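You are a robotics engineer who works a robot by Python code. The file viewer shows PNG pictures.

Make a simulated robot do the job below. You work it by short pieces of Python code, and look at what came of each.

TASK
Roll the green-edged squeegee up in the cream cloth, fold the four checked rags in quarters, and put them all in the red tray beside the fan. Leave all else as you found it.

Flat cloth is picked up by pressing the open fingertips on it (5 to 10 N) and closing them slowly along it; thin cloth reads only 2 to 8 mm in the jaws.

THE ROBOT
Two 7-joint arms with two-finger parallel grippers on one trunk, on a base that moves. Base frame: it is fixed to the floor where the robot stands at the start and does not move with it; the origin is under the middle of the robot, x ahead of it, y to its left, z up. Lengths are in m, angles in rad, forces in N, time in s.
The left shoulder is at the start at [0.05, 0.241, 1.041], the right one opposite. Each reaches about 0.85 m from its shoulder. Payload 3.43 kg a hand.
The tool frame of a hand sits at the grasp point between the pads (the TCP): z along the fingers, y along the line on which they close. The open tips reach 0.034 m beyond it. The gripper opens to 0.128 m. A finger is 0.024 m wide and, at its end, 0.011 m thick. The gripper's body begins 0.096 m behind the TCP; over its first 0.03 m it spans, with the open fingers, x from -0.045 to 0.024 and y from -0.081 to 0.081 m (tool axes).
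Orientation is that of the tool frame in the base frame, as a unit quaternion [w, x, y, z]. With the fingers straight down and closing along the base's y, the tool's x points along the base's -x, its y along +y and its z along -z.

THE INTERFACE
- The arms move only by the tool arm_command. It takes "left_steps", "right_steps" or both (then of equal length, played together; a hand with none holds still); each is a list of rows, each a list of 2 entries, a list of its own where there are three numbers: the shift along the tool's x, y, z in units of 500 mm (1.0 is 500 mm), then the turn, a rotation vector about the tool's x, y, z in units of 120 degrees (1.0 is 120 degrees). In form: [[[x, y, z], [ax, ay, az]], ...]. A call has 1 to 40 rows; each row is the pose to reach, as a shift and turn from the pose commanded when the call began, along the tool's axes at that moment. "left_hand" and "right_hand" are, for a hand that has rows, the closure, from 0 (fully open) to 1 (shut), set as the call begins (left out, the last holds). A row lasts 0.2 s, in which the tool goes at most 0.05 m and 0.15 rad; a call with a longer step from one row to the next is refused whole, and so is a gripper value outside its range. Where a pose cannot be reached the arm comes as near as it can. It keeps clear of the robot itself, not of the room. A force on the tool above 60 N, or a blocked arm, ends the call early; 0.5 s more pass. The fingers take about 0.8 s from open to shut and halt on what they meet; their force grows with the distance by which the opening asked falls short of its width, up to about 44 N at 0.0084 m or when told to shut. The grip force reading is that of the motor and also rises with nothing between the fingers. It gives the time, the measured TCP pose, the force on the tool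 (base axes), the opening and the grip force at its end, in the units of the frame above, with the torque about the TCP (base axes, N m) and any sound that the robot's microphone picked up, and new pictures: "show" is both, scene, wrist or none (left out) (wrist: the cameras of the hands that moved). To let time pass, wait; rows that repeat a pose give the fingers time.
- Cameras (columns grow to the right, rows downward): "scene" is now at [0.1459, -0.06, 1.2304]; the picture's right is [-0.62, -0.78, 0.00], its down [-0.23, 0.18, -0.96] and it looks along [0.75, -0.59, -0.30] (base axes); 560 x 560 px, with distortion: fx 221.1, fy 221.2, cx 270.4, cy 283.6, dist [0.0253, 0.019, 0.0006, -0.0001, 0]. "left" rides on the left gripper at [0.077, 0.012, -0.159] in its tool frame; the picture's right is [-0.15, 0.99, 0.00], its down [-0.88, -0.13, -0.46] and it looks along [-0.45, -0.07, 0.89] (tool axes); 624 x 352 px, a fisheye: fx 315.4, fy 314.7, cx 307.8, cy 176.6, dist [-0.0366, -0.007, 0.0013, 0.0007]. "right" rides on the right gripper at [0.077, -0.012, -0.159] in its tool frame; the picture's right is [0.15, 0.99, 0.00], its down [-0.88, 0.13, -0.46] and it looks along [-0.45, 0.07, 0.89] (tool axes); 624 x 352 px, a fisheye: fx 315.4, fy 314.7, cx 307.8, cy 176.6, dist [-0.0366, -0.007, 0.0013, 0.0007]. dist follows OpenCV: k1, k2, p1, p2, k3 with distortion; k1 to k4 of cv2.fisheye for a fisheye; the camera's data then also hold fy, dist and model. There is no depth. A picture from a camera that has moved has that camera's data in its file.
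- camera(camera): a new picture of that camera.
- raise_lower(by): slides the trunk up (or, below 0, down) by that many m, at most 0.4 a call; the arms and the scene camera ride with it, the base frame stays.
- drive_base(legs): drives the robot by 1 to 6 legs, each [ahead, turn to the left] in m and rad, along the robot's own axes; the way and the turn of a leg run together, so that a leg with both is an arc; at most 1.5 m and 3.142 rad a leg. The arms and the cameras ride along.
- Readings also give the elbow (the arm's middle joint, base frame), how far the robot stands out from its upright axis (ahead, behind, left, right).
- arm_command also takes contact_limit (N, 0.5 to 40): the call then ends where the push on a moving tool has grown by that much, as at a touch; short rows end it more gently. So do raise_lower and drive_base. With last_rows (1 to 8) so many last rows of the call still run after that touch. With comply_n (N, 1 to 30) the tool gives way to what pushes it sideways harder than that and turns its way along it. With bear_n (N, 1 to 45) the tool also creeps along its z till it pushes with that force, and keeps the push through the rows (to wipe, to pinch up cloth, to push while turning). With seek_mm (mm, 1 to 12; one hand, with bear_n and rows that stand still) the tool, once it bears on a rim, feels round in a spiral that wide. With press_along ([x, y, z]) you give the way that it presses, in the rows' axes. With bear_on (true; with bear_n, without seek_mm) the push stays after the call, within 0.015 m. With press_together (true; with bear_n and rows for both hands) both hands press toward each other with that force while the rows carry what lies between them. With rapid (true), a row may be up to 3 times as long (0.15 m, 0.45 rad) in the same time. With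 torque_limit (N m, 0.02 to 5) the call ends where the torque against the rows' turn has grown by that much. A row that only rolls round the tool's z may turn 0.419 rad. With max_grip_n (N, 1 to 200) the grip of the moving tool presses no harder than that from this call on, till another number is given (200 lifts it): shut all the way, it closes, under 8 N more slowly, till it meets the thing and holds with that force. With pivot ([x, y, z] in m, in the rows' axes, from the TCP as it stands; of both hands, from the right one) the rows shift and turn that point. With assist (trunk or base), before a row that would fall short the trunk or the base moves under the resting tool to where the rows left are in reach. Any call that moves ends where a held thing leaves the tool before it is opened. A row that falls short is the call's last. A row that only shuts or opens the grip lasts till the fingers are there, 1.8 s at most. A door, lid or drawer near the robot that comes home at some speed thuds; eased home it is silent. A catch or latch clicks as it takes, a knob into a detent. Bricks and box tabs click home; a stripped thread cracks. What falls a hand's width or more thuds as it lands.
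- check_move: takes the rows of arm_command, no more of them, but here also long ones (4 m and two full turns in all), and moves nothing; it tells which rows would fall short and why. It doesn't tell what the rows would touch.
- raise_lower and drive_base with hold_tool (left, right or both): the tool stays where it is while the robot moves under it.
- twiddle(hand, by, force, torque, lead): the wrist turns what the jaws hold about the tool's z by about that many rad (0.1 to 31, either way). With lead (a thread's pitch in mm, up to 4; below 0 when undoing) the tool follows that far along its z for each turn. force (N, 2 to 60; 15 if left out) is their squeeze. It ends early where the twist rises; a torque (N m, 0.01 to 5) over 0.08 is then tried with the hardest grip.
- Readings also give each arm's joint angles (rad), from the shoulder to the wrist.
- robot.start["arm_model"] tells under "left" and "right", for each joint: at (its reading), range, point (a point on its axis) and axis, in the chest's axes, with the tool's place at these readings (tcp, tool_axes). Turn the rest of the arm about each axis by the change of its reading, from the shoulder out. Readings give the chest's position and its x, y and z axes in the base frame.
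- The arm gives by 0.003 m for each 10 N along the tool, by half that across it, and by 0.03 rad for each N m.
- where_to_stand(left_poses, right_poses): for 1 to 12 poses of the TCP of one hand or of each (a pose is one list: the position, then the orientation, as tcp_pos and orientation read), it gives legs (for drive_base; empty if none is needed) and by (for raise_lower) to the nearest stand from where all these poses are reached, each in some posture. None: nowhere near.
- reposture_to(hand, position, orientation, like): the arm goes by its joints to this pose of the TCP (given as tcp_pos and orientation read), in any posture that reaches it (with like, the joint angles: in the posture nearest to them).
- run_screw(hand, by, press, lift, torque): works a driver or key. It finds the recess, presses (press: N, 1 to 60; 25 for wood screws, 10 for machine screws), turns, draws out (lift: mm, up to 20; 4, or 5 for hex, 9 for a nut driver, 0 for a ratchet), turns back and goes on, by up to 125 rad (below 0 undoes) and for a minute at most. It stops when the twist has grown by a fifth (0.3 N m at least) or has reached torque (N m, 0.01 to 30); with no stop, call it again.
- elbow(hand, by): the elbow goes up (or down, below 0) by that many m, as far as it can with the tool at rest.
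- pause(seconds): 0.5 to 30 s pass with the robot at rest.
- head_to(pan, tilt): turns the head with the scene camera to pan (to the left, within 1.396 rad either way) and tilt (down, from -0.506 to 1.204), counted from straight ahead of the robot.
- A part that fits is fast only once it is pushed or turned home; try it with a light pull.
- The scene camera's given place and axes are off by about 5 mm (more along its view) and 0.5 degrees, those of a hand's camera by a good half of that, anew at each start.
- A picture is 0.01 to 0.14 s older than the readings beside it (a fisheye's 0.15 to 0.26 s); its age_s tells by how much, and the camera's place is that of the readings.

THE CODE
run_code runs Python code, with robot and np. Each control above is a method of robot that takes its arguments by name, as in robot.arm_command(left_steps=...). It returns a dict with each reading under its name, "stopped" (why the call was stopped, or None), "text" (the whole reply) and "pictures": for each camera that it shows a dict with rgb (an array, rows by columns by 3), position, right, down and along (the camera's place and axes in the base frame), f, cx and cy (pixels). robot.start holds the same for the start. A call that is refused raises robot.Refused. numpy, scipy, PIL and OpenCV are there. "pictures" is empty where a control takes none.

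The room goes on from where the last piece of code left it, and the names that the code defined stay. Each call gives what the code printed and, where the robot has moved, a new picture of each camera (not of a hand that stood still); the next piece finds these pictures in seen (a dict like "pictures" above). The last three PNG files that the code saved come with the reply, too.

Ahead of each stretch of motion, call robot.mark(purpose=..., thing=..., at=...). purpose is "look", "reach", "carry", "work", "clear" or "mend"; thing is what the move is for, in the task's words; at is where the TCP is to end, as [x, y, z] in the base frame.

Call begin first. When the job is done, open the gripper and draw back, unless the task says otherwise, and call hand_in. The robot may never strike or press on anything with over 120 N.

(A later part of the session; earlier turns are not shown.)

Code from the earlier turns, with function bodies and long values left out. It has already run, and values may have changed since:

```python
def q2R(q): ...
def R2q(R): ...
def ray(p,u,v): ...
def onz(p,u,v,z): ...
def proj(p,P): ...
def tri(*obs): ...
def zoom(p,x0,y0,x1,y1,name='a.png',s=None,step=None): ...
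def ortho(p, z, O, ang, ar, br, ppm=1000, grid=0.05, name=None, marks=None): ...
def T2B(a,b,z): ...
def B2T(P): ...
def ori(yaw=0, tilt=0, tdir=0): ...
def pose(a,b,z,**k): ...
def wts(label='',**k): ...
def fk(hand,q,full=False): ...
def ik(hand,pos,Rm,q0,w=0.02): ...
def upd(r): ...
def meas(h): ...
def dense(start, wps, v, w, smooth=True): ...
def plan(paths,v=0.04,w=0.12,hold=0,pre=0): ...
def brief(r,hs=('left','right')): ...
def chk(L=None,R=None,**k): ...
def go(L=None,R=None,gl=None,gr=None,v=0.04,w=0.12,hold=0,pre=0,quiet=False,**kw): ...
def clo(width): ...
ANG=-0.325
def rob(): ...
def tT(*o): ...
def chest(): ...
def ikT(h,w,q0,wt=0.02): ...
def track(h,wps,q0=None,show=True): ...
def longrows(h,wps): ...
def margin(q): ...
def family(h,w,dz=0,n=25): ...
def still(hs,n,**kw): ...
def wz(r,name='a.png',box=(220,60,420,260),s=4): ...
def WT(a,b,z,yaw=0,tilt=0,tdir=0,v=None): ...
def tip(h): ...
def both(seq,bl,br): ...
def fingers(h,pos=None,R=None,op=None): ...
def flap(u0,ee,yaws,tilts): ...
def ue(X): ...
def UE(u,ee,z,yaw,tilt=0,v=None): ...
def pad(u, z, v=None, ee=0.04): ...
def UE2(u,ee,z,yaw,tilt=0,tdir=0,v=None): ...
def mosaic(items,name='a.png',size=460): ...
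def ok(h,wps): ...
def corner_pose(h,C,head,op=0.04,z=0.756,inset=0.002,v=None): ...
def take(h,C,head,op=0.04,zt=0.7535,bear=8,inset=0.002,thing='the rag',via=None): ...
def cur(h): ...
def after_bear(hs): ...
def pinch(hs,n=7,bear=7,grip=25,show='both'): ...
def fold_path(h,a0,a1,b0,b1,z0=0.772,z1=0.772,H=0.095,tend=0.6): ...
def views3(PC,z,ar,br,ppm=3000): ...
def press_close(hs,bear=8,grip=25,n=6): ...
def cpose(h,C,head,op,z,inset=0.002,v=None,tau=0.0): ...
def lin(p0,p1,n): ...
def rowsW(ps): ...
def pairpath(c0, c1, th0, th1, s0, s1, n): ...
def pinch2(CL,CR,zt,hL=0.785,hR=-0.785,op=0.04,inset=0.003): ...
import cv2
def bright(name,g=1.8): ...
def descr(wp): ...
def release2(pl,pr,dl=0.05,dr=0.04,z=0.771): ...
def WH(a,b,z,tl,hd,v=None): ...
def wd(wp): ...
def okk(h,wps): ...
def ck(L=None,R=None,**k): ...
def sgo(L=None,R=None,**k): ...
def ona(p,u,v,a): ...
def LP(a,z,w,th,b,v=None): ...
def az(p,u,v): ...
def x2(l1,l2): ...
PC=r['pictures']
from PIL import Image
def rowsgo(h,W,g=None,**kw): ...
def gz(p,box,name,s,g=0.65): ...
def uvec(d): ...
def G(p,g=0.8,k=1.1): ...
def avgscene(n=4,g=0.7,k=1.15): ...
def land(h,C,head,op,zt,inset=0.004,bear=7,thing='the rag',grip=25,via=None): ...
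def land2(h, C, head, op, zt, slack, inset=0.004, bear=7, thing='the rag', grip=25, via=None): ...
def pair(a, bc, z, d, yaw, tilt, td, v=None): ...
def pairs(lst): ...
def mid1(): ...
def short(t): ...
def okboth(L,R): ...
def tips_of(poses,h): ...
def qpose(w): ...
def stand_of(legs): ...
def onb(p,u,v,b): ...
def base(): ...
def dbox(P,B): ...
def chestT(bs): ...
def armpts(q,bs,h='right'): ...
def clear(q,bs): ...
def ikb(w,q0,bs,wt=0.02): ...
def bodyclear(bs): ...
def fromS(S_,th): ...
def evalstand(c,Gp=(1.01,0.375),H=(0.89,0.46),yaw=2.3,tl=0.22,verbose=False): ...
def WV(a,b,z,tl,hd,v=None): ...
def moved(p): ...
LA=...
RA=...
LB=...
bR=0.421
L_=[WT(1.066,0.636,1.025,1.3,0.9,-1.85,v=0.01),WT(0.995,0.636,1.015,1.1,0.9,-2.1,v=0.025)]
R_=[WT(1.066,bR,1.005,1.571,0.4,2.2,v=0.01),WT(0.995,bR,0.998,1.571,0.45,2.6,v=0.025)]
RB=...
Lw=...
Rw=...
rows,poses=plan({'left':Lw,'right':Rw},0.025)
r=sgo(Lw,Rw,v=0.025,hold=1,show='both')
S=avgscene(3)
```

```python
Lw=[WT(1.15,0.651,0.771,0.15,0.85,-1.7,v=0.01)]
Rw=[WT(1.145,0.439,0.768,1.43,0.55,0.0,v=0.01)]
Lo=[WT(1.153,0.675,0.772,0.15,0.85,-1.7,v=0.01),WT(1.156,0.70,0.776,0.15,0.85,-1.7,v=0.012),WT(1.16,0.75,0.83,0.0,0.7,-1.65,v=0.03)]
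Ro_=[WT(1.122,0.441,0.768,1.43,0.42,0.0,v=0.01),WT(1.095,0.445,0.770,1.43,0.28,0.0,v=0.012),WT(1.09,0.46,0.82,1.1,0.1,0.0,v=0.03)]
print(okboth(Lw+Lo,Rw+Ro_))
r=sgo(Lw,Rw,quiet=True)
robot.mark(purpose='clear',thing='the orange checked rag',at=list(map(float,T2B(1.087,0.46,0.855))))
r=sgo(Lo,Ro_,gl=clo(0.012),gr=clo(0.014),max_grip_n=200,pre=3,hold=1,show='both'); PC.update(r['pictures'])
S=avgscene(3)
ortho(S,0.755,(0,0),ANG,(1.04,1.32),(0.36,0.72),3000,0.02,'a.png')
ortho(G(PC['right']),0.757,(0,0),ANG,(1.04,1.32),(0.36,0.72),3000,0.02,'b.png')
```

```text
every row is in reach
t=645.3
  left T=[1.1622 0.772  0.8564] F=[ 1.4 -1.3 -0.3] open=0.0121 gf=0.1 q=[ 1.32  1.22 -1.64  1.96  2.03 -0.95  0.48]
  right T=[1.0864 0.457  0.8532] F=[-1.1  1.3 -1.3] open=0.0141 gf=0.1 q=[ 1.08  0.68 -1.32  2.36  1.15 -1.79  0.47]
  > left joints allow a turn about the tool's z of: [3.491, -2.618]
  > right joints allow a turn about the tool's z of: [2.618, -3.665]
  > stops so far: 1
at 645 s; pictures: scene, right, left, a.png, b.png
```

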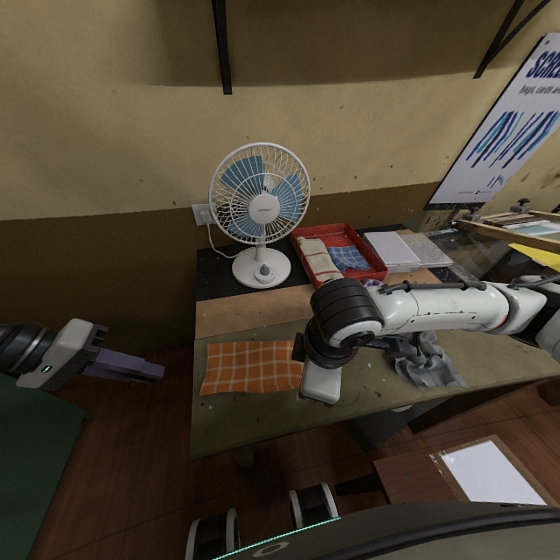

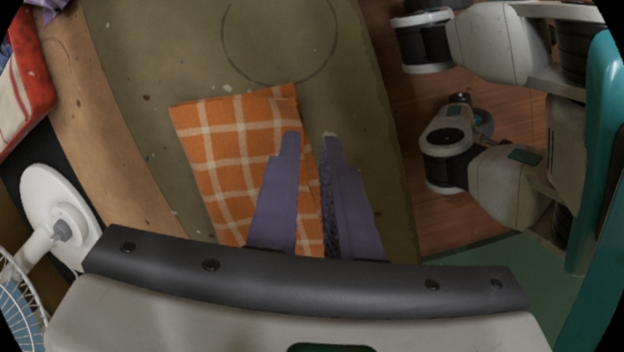

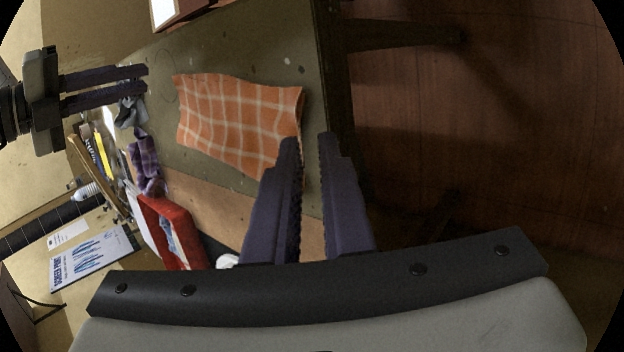

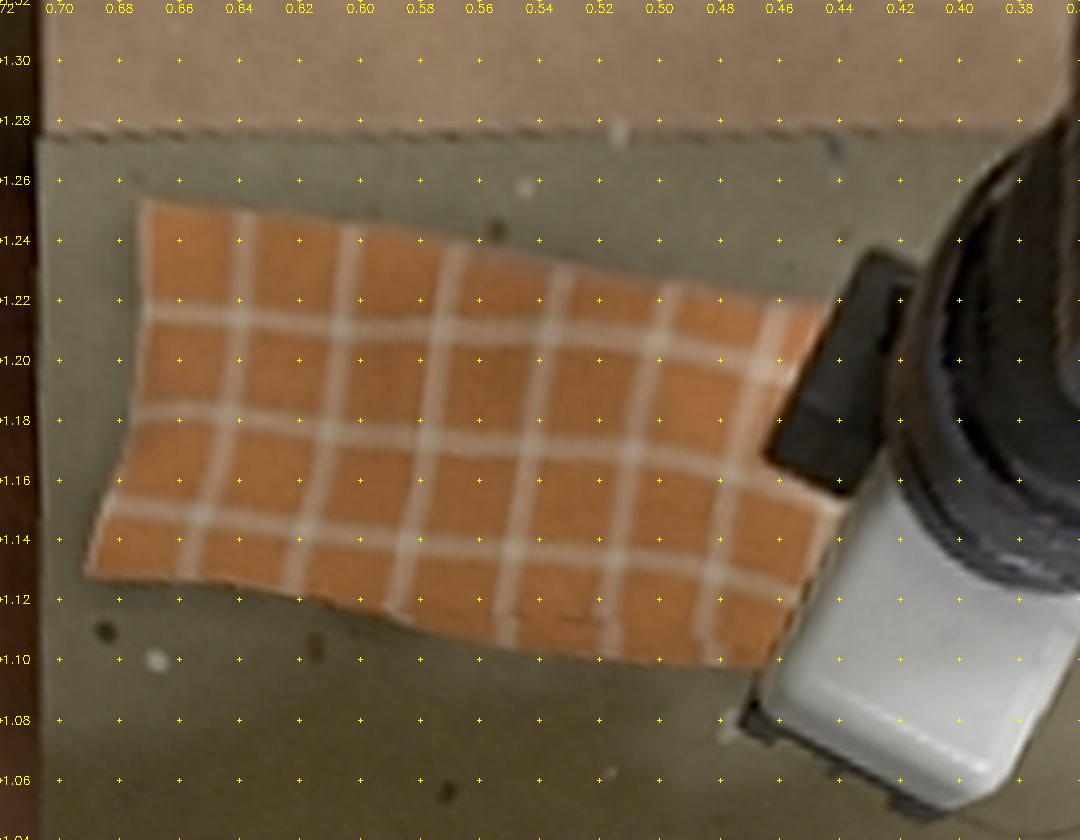

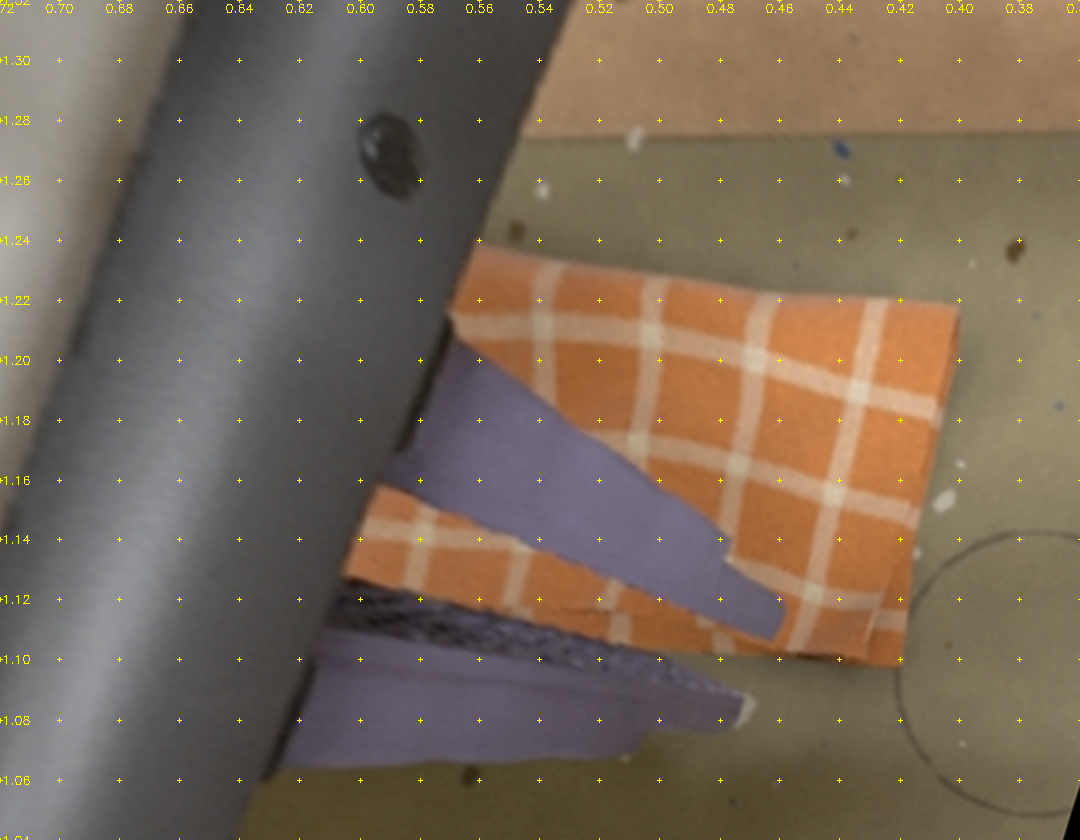

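```python
P=np.array([1.171,0.544]); yw=-0.14
robot.mark(purpose='reach',thing='the orange checked rag',at=list(map(float,T2B(*P,0.79))))
r=sgo(R=[WT(1.14,0.51,0.825,0.4),WT(*P,0.80,yw)],gr=clo(0.046),hold=1,show='wrist'); PC.update(r['pictures'])
ortho(G(PC['right']),0.758,(0,0),ANG,(1.04,1.32),(0.36,0.72),3000,0.02,'b.png')
```

```text
t=648.4
  right T=[1.1707 0.541  0.8318] F=[-1.7 -2.6 -1. ] open=0.0460 gf=0.1 q=[ 1.12  0.35 -1.31  1.83  1.18 -1.77  1.52]
  > right joints allow a turn about the tool's z of: [1.571, -4.538]
  > stops so far: 1
at 648 s; pictures: scene, right, b.png
```

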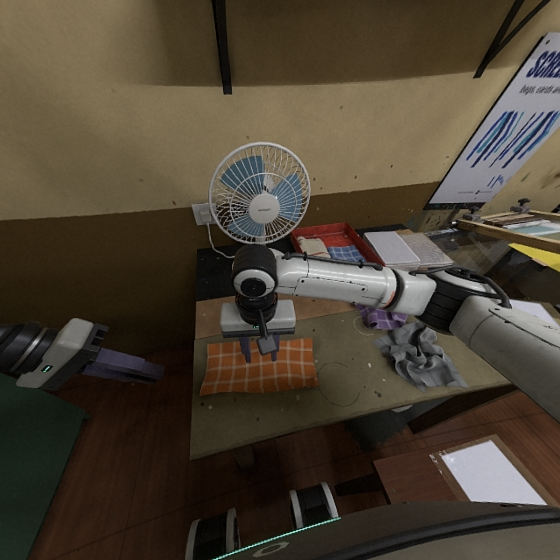

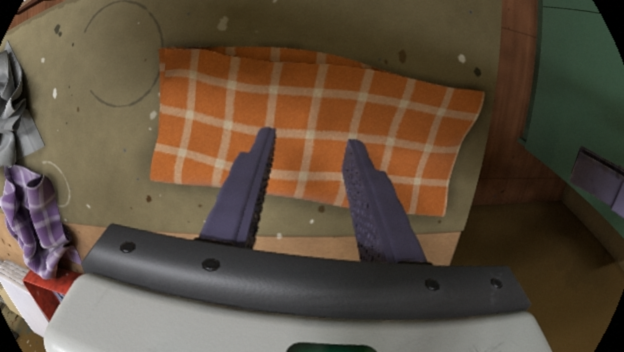

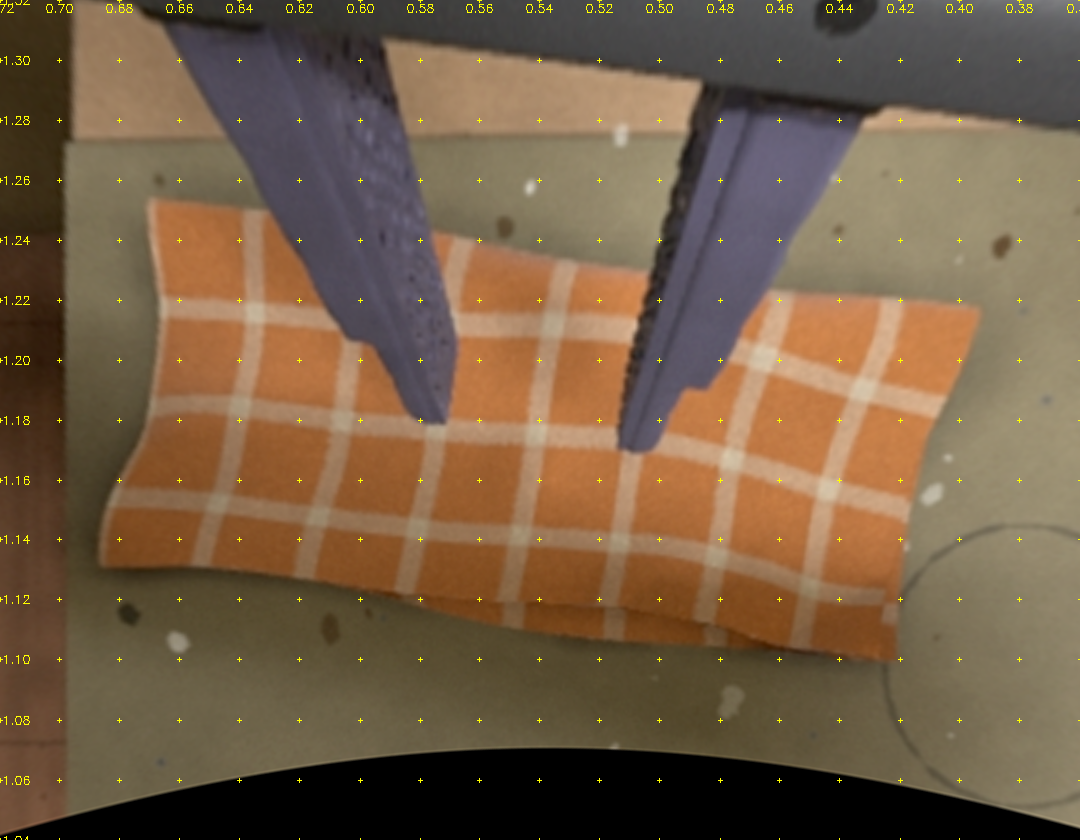

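```python
import inspect
print(tip('left'), tip('right'), base())
```

```text
[1.1604 0.7499 0.8302] [1.1707 0.5408 0.7978] [ 0.7771  0.588  -0.008   1.145 ]
at 648 s; pictures: none, as the robot has not moved
```

```python
S=avgscene()
ortho(S,0.755,(0,0),ANG,(0.98,1.70),(-0.02,0.78),ppm=1300,grid=0.05,name='a.png')
PC['right']=robot.camera(camera='right')['pictures']['right']
Image.fromarray(cv2.resize(PC['right']['rgb'],None,fx=2,fy=2,interpolation=cv2.INTER_CUBIC)).save('b.png')
print(P,yw)
```

```text
[1.171 0.544] -0.14
at 648 s; pictures: a.png, b.png
```

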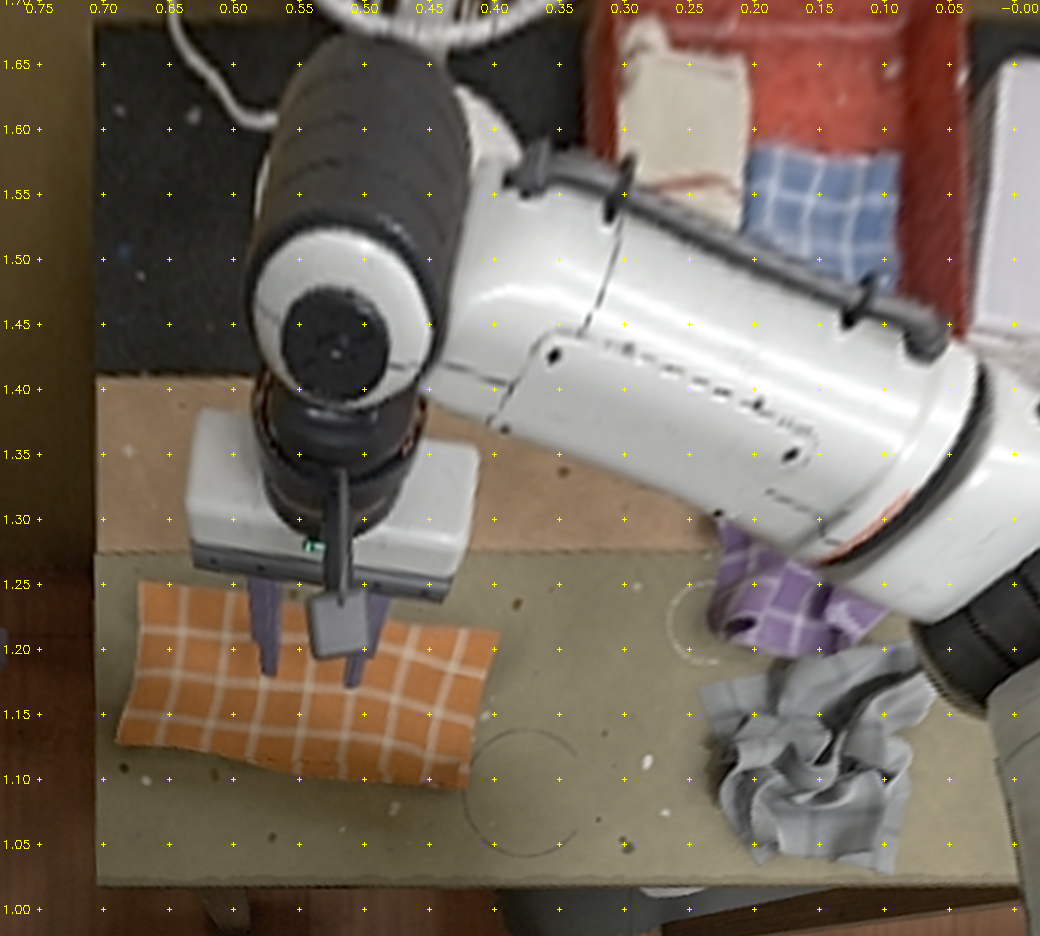

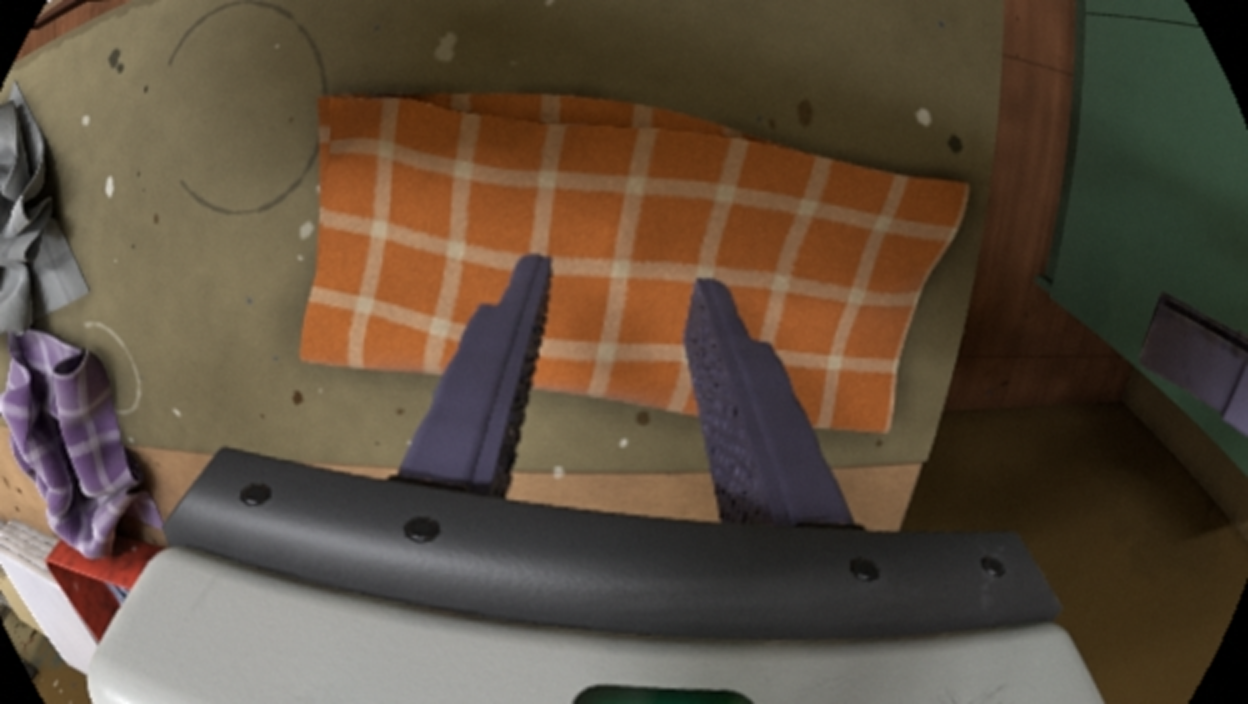

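```python
zt=0.7555
robot.mark(purpose='reach',thing='the orange checked rag',at=list(map(float,T2B(*P,zt+0.034))))
r=sgo(R=[WT(*P,zt+0.022,yw,v=0.025),WT(*P,zt+0.011,yw,v=0.012)],quiet=True)
err=np.r_[P,zt+0.011]-tip('right'); print('err',err)
r=go(R=[WT(*(P+err[:2]),zt+0.002+err[2],yw,v=0.012)],quiet=True)
robot.mark(purpose='work',thing='the orange checked rag',at=list(map(float,T2B(*P,zt+0.034))))
r=pinch(['right'],n=3,bear=7,grip=25); PC.update(r['pictures'])
wz(r['pictures'],box=(150,40,480,260),s=3)
```

```text
err [-0.      0.0036  0.0017]
t=650.6
  right T=[1.1714 0.5441 0.788 ] F=[-2.1 -1.7 10.2] open=0.0458 gf=0.1 q=[ 1.06  0.34 -1.38  1.77  1.1  -1.67  1.49]
  > right joints allow a turn about the tool's z of: [1.745, -4.538]
  > stops so far: 1
t=654.0
  right T=[1.1716 0.5445 0.7887] F=[ 0.3 -0.6  7.4] open=0.0035 gf=28.2 q=[ 1.06  0.35 -1.38  1.77  1.1  -1.67  1.49]
  > right joints allow a turn about the tool's z of: [1.745, -4.538]
  > stops so far: 1
right tip [1.1717 0.5444 0.7547]
at 654 s; pictures: scene, right, a.png
```

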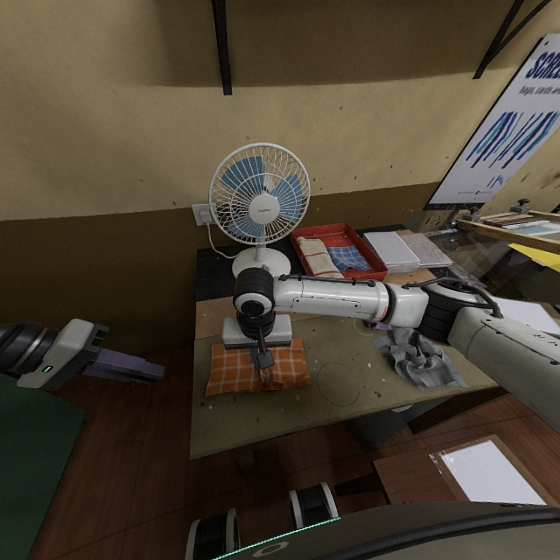

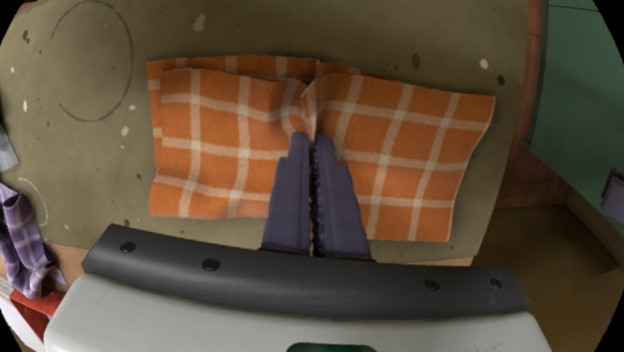

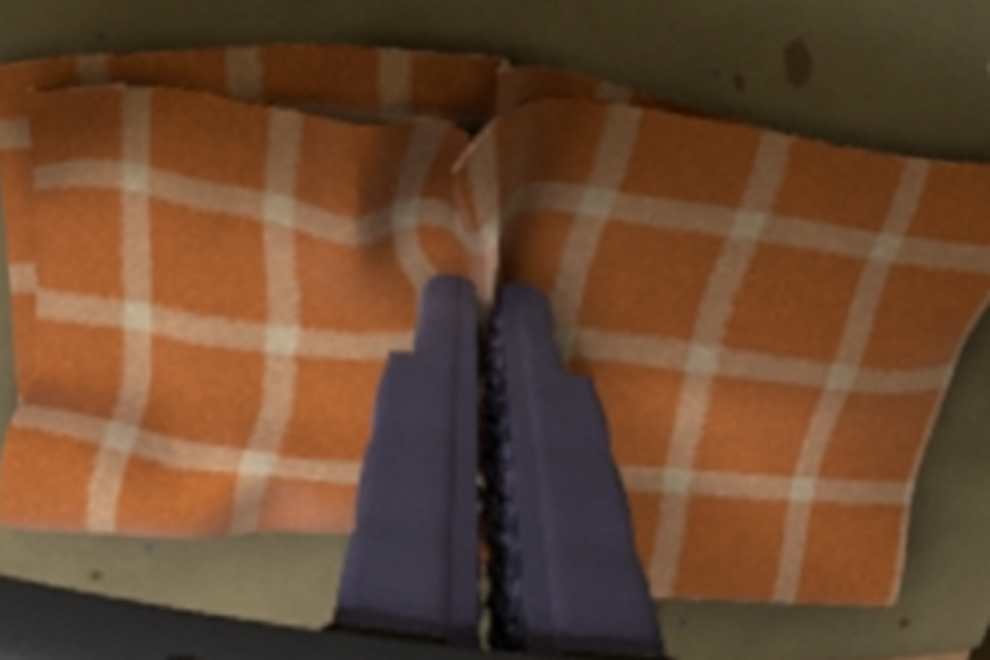

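```python
robot.mark(purpose='work',thing='the orange checked rag',at=list(map(float,T2B(1.0,0.345,0.92))))
W=[WT(*P,0.80,yw,v=0.02),WT(P[0],P[1],0.885,yw,v=0.025),WT(1.09,0.44,0.897,0.8,0.15,2.6,v=0.03),WT(1.0,0.345,0.89,1.571,0.4,3.1,v=0.03)]
print(okk('right',W))
r=sgo(R=W,hold=1,show='both'); PC.update(r['pictures'])
gz(PC['scene'],(260,300,460,500),'a.png',5)
```

```text
ok
t=658.8
  right T=[1.0136 0.3442 0.9213] F=[ 0.4  0.  -1.3] open=0.0035 gf=27.5 q=[ 1.19  1.1  -1.17  2.32  1.88 -1.86 -0.31]
  > right joints allow a turn about the tool's z of: [3.316, -2.618]
  > stops so far: 1
at 659 s; pictures: scene, right, a.png
```

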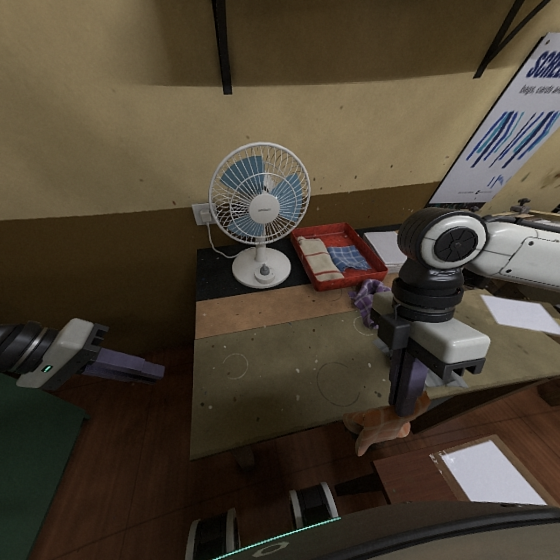

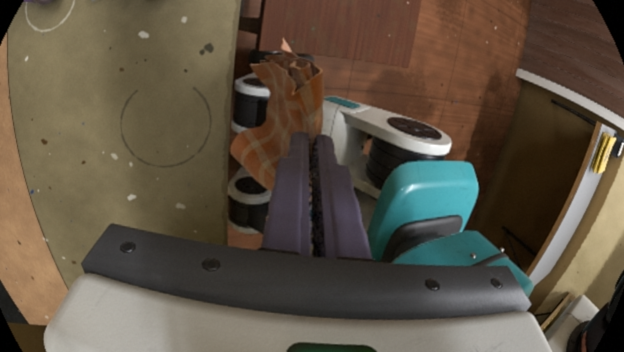

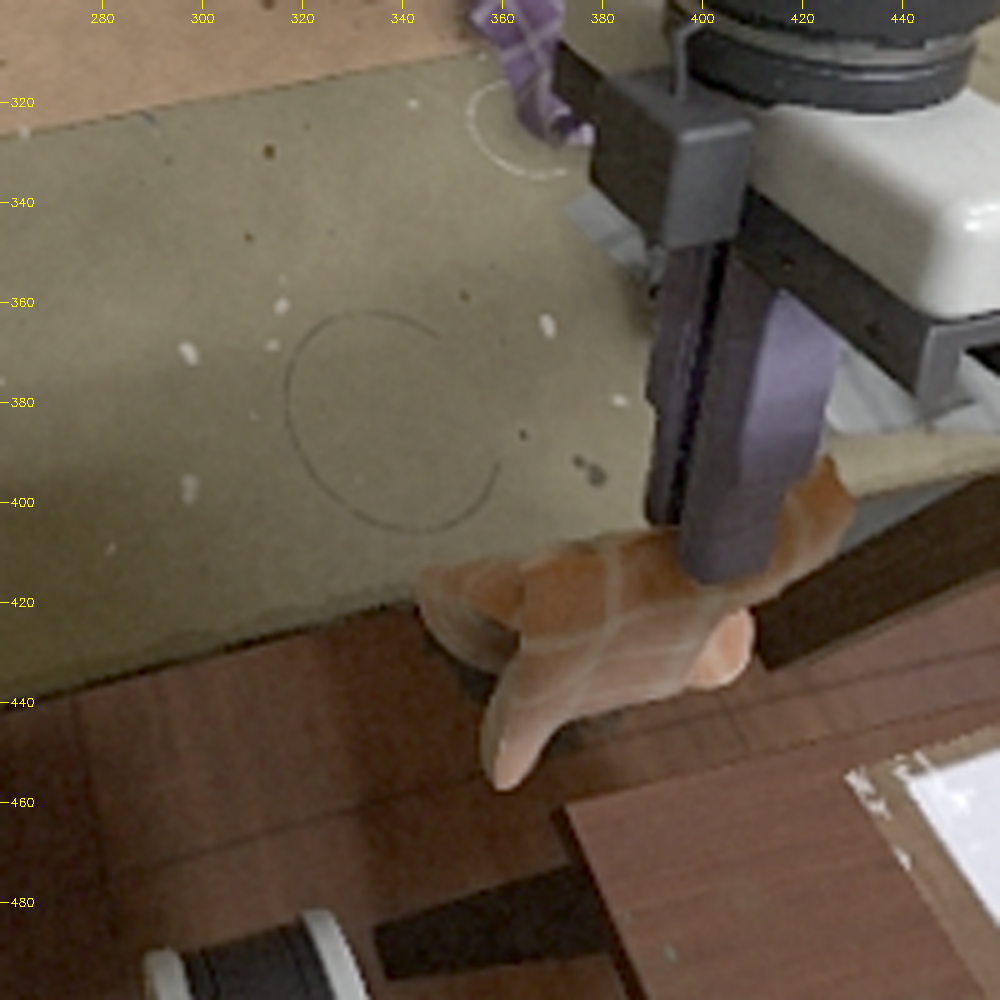

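```python
gz(PC['right'],(180,10,420,270),'b.png',4)
robot.mark(purpose='work',thing='the orange checked rag',at=list(map(float,T2B(1.10,0.35,0.80))))
W=[WT(0.99,0.33,0.85,1.4,.4,3.0,v=0.025),WT(0.992,0.325,0.80,1.3,.45,2.9,v=0.02),WT(1.028,0.337,0.778,1.35,.5,2.95,v=0.015),WT(1.055,0.347,0.773,1.45,.5,3.03,v=0.015),WT(1.085,0.35,0.771,1.571,.5,3.14,v=0.015)]
print(okk('right',W))
r=sgo(R=W,hold=1,show='both'); PC.update(r['pictures'])
gz(PC['scene'],(260,300,460,500),'a.png',5)
gz(PC['right'],(180,10,480,270),'c.png',4)
```

```text
ok
t=663.4
  right T=[1.1011 0.3495 0.8008] F=[-2.2  0.8 -0.6] open=0.0035 gf=26.8 q=[ 1.07  0.84 -1.36  1.79  1.61 -1.79 -0.62]
  > right joints allow a turn about the tool's z of: [3.665, -2.269]
  > stops so far: 1
at 664 s; pictures: scene, right, b.png, a.png, c.png
```

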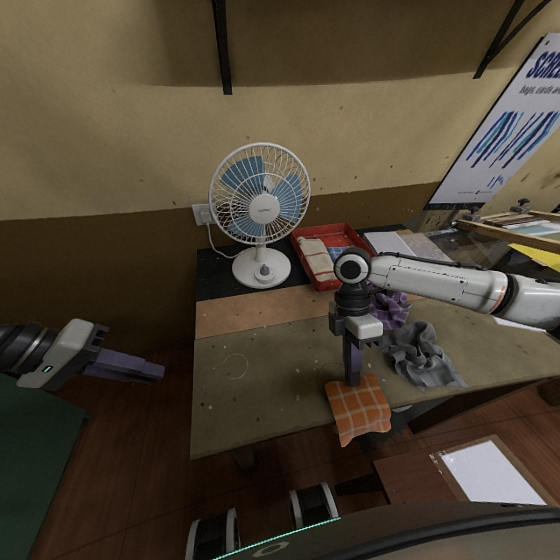

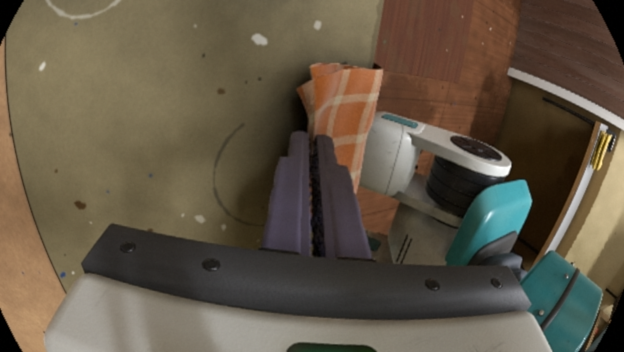

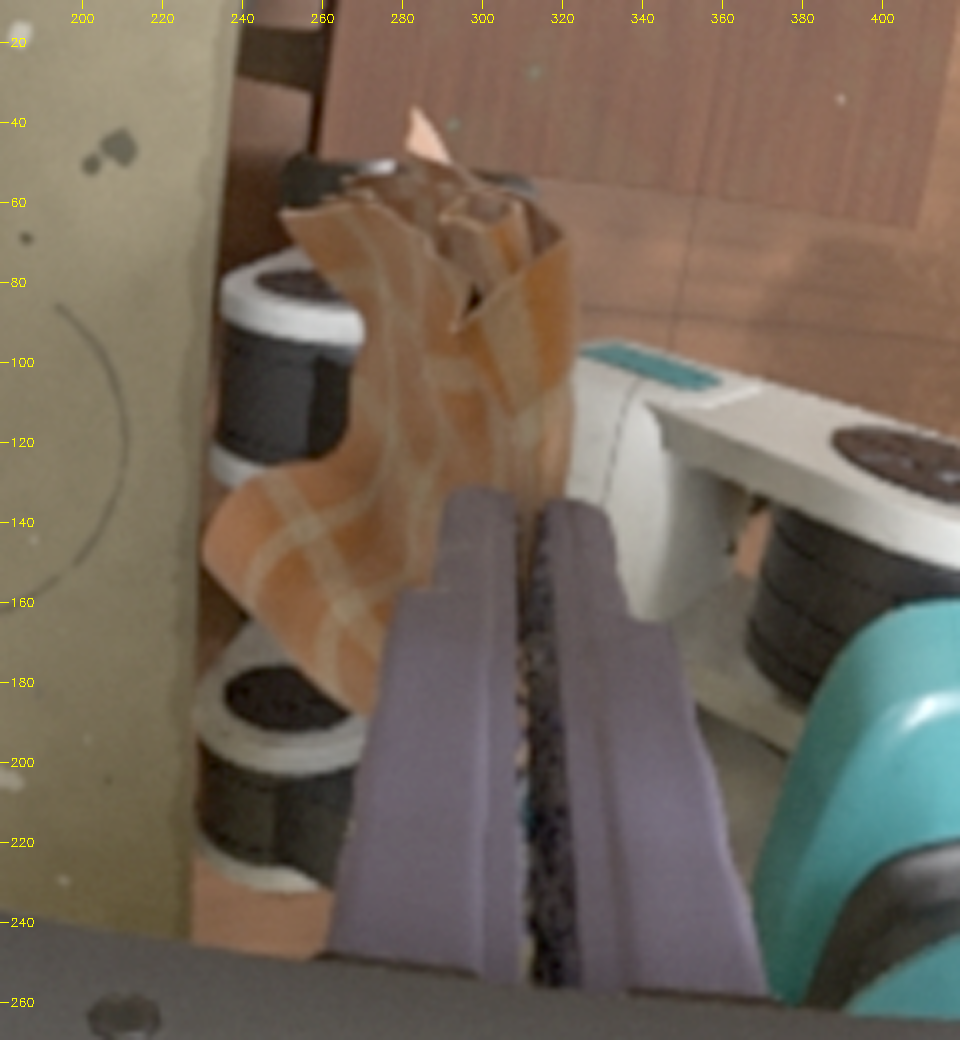

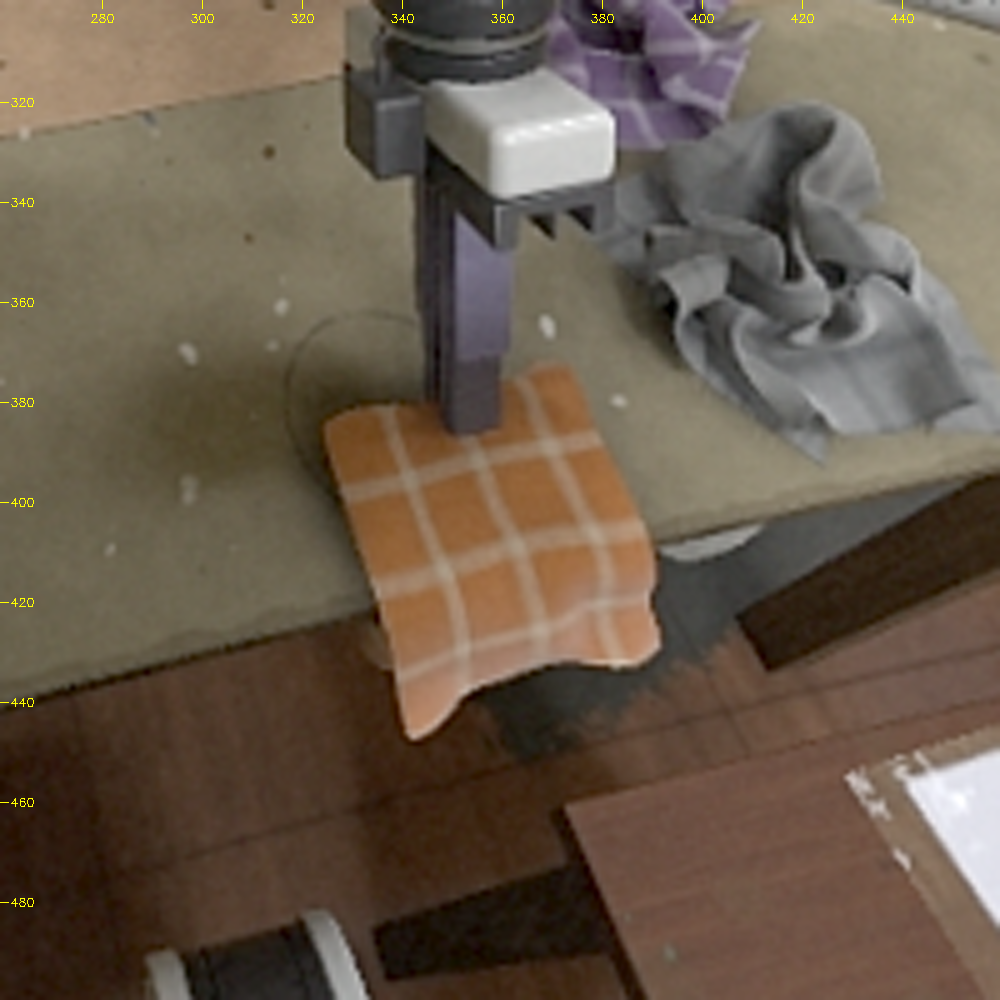

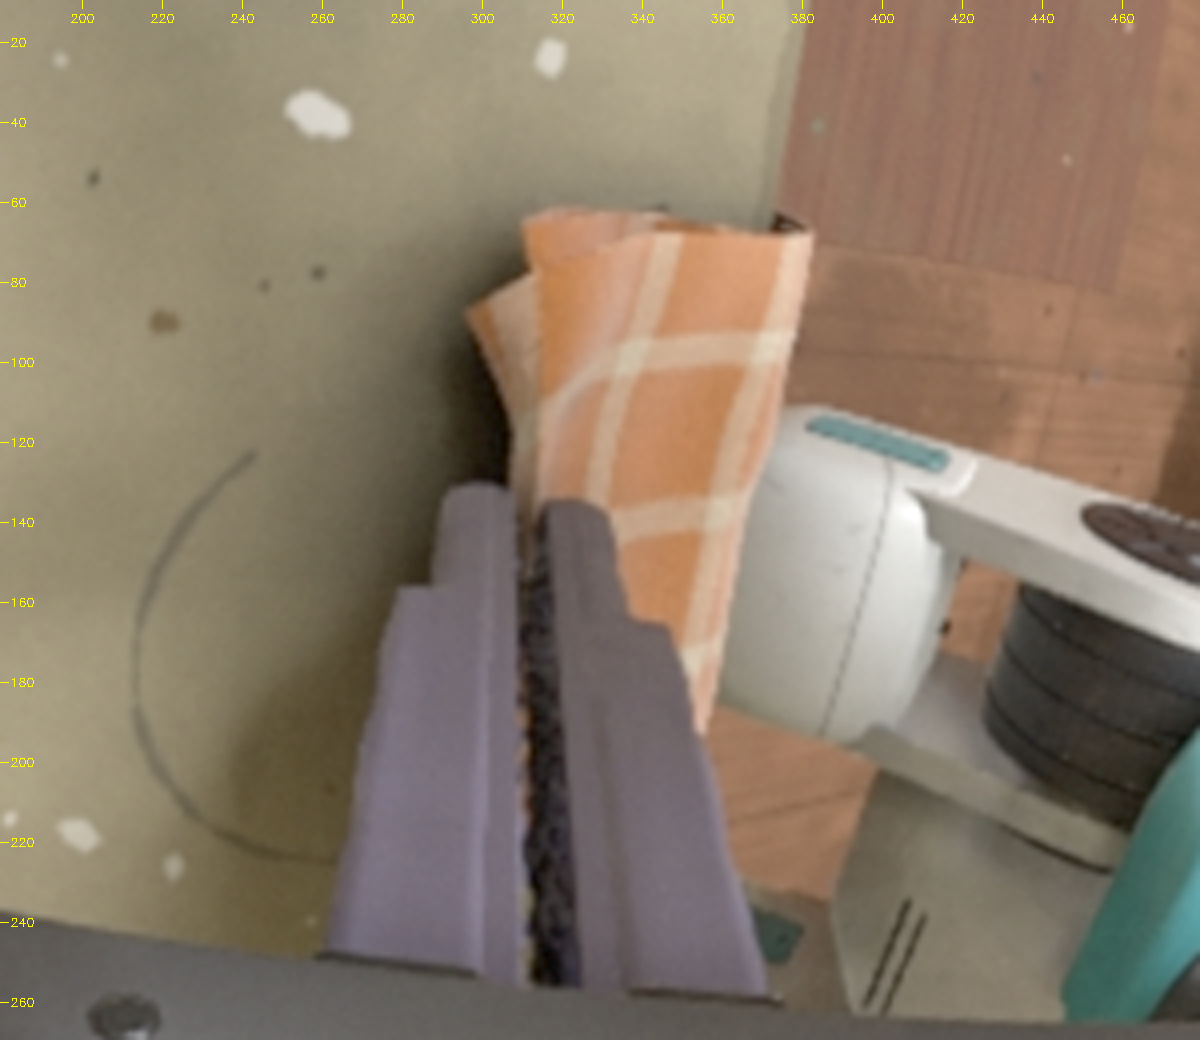

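```python
robot.mark(purpose='work',thing='the orange checked rag',at=list(map(float,T2B(1.175,0.36,0.795))))
W=[WT(1.125,0.355,0.769,1.571,.55,3.14,v=0.015),WT(1.158,0.36,0.767,1.571,.6,3.14,v=0.015)]
print(okk('right',W),[wd(w) for w in W])
r=sgo(R=W,hold=1,show='both'); PC.update(r['pictures'])
S=avgscene()
ortho(S,0.757,(0,0),ANG,(0.98,1.30),(0.18,0.54),ppm=2600,grid=0.02,name='a.png')
gz(PC['right'],(180,10,520,270),'c.png',4)
```

```text
ok [0.463, 0.509]
t=665.5
  right T=[1.177  0.3595 0.7951] F=[-0.7  0.  -2.6] open=0.0035 gf=27.3 q=[ 1.21  0.6  -1.48  1.3   1.7  -1.84 -0.85]
  > right joints allow a turn about the tool's z of: [3.84, -2.094]
  > stops so far: 1
at 665 s; pictures: scene, right, a.png, c.png
```

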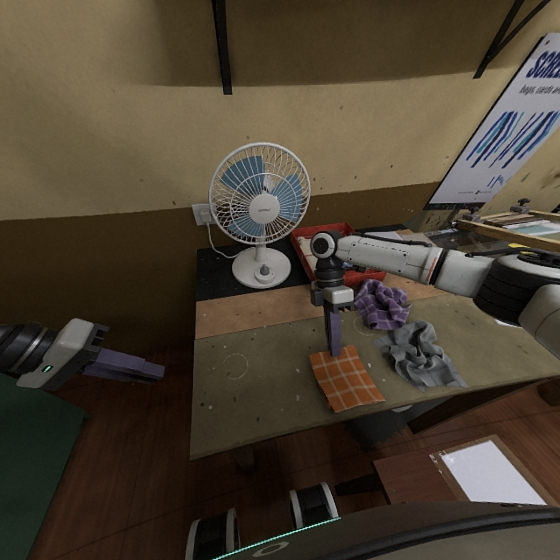

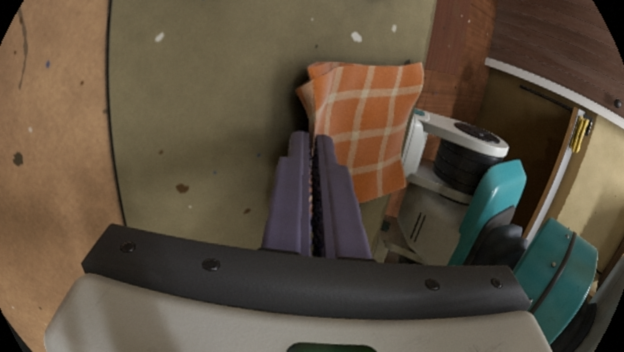

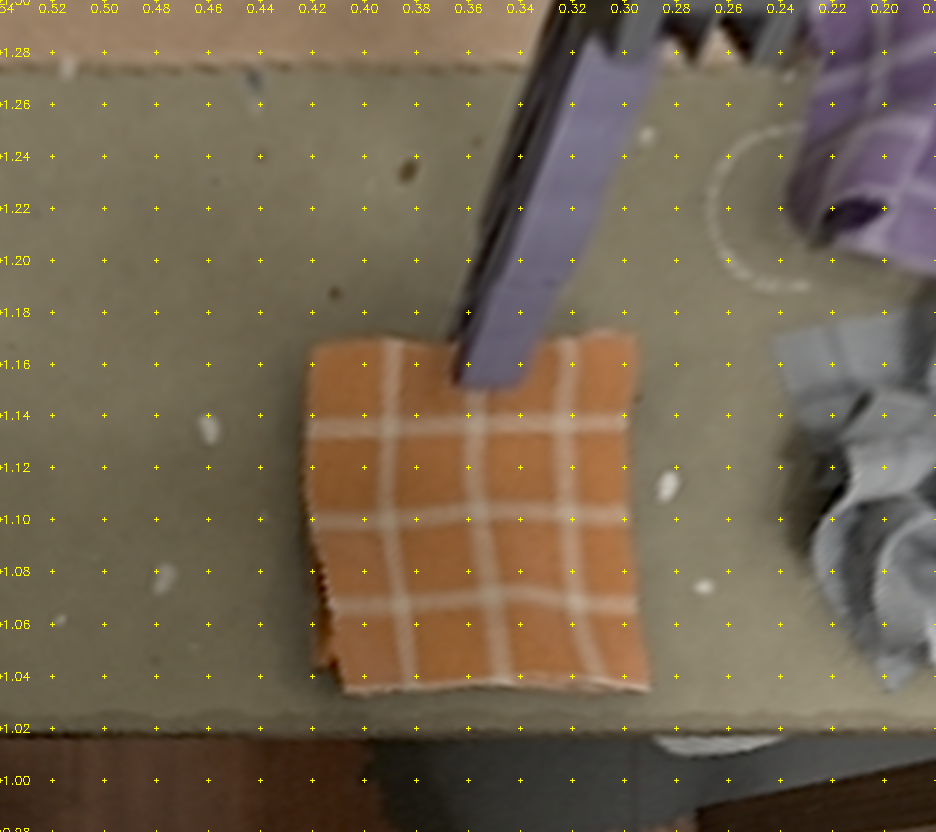

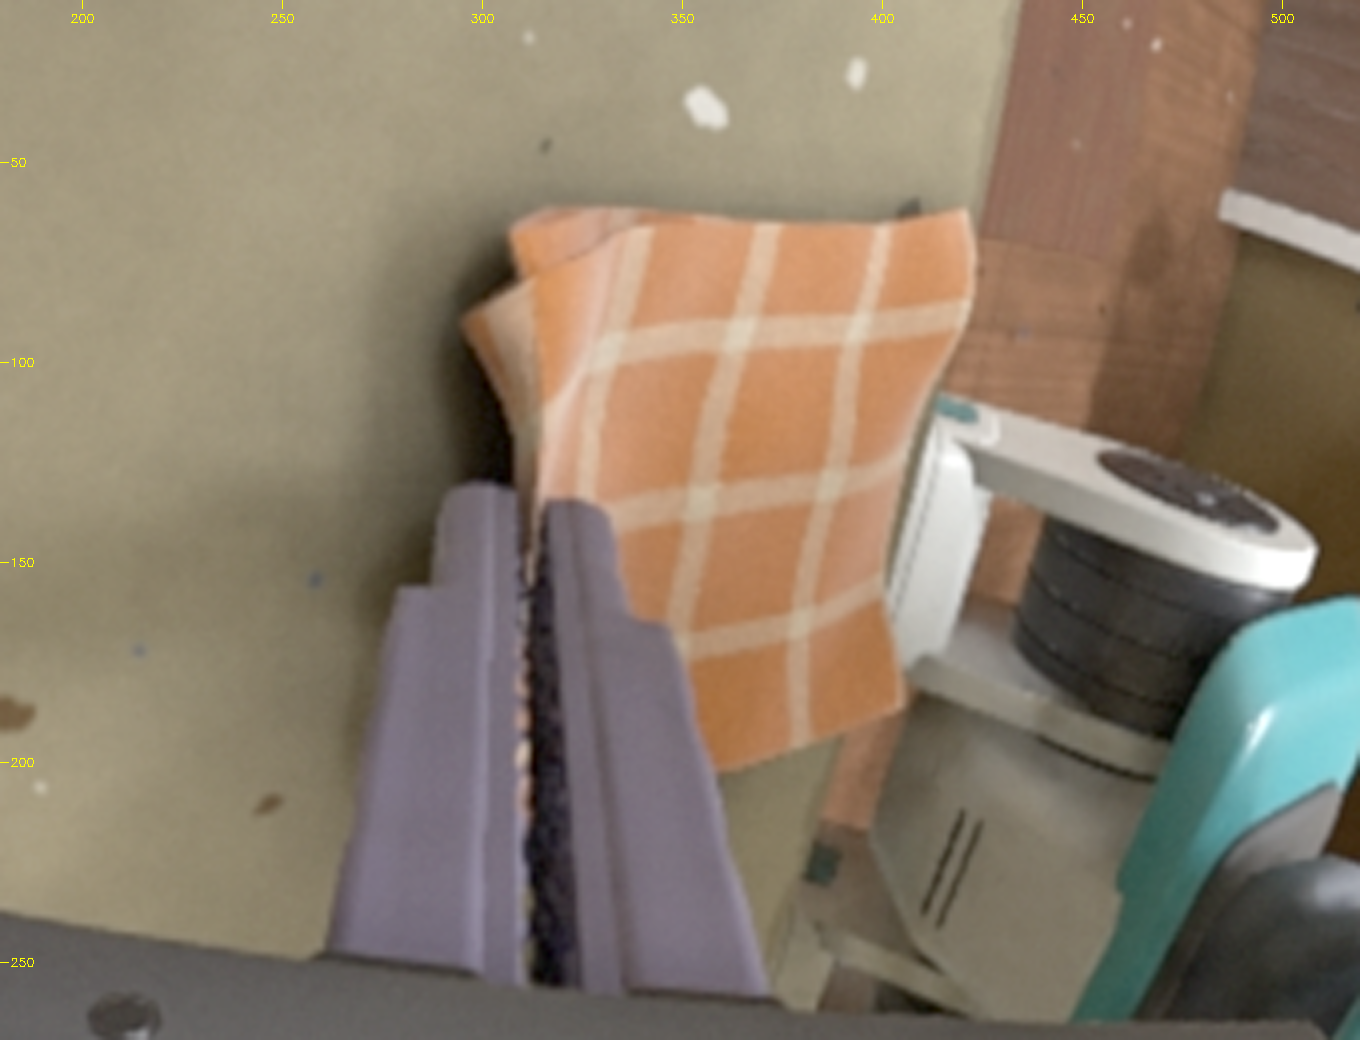

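```python
robot.mark(purpose='clear',thing='the orange checked rag',at=list(map(float,T2B(1.21,0.35,0.85))))
W=[WT(1.166,0.36,0.7685,1.571,.6,3.14,v=0.008),WT(1.185,0.36,0.775,1.571,.55,3.14,v=0.012),WT(1.205,0.355,0.80,1.571,.35,3.14,v=0.025),WT(1.21,0.34,0.835,1.7,.0,3.14,v=0.03)]
print(okk('right',W),[wd(w) for w in W])
r=sgo(R=W,gr=clo(0.016),pre=3,hold=1,max_grip_n=200,show='both'); PC.update(r['pictures'])
S=avgscene()
ortho(S,0.757,(0,0),ANG,(0.98,1.30),(0.18,0.54),ppm=2600,grid=0.02,name='a.png')
ortho(G(PC['right'],0.8,1.1),0.757,(0,0),ANG,(0.98,1.30),(0.18,0.54),ppm=2600,grid=0.02,name='c.png')
```

```text
ok [0.516, 0.519, 0.48, 0.386]
t=668.7
  right T=[1.2102 0.3406 0.8687] F=[ 0.3  1.  -1.8] open=0.0165 gf=0.1 q=[ 1.33  0.92 -1.41  1.9   1.43 -1.6  -0.75]
  > right joints allow a turn about the tool's z of: [3.665, -2.269]
  > stops so far: 1
at 669 s; pictures: scene, right, a.png, c.png
```

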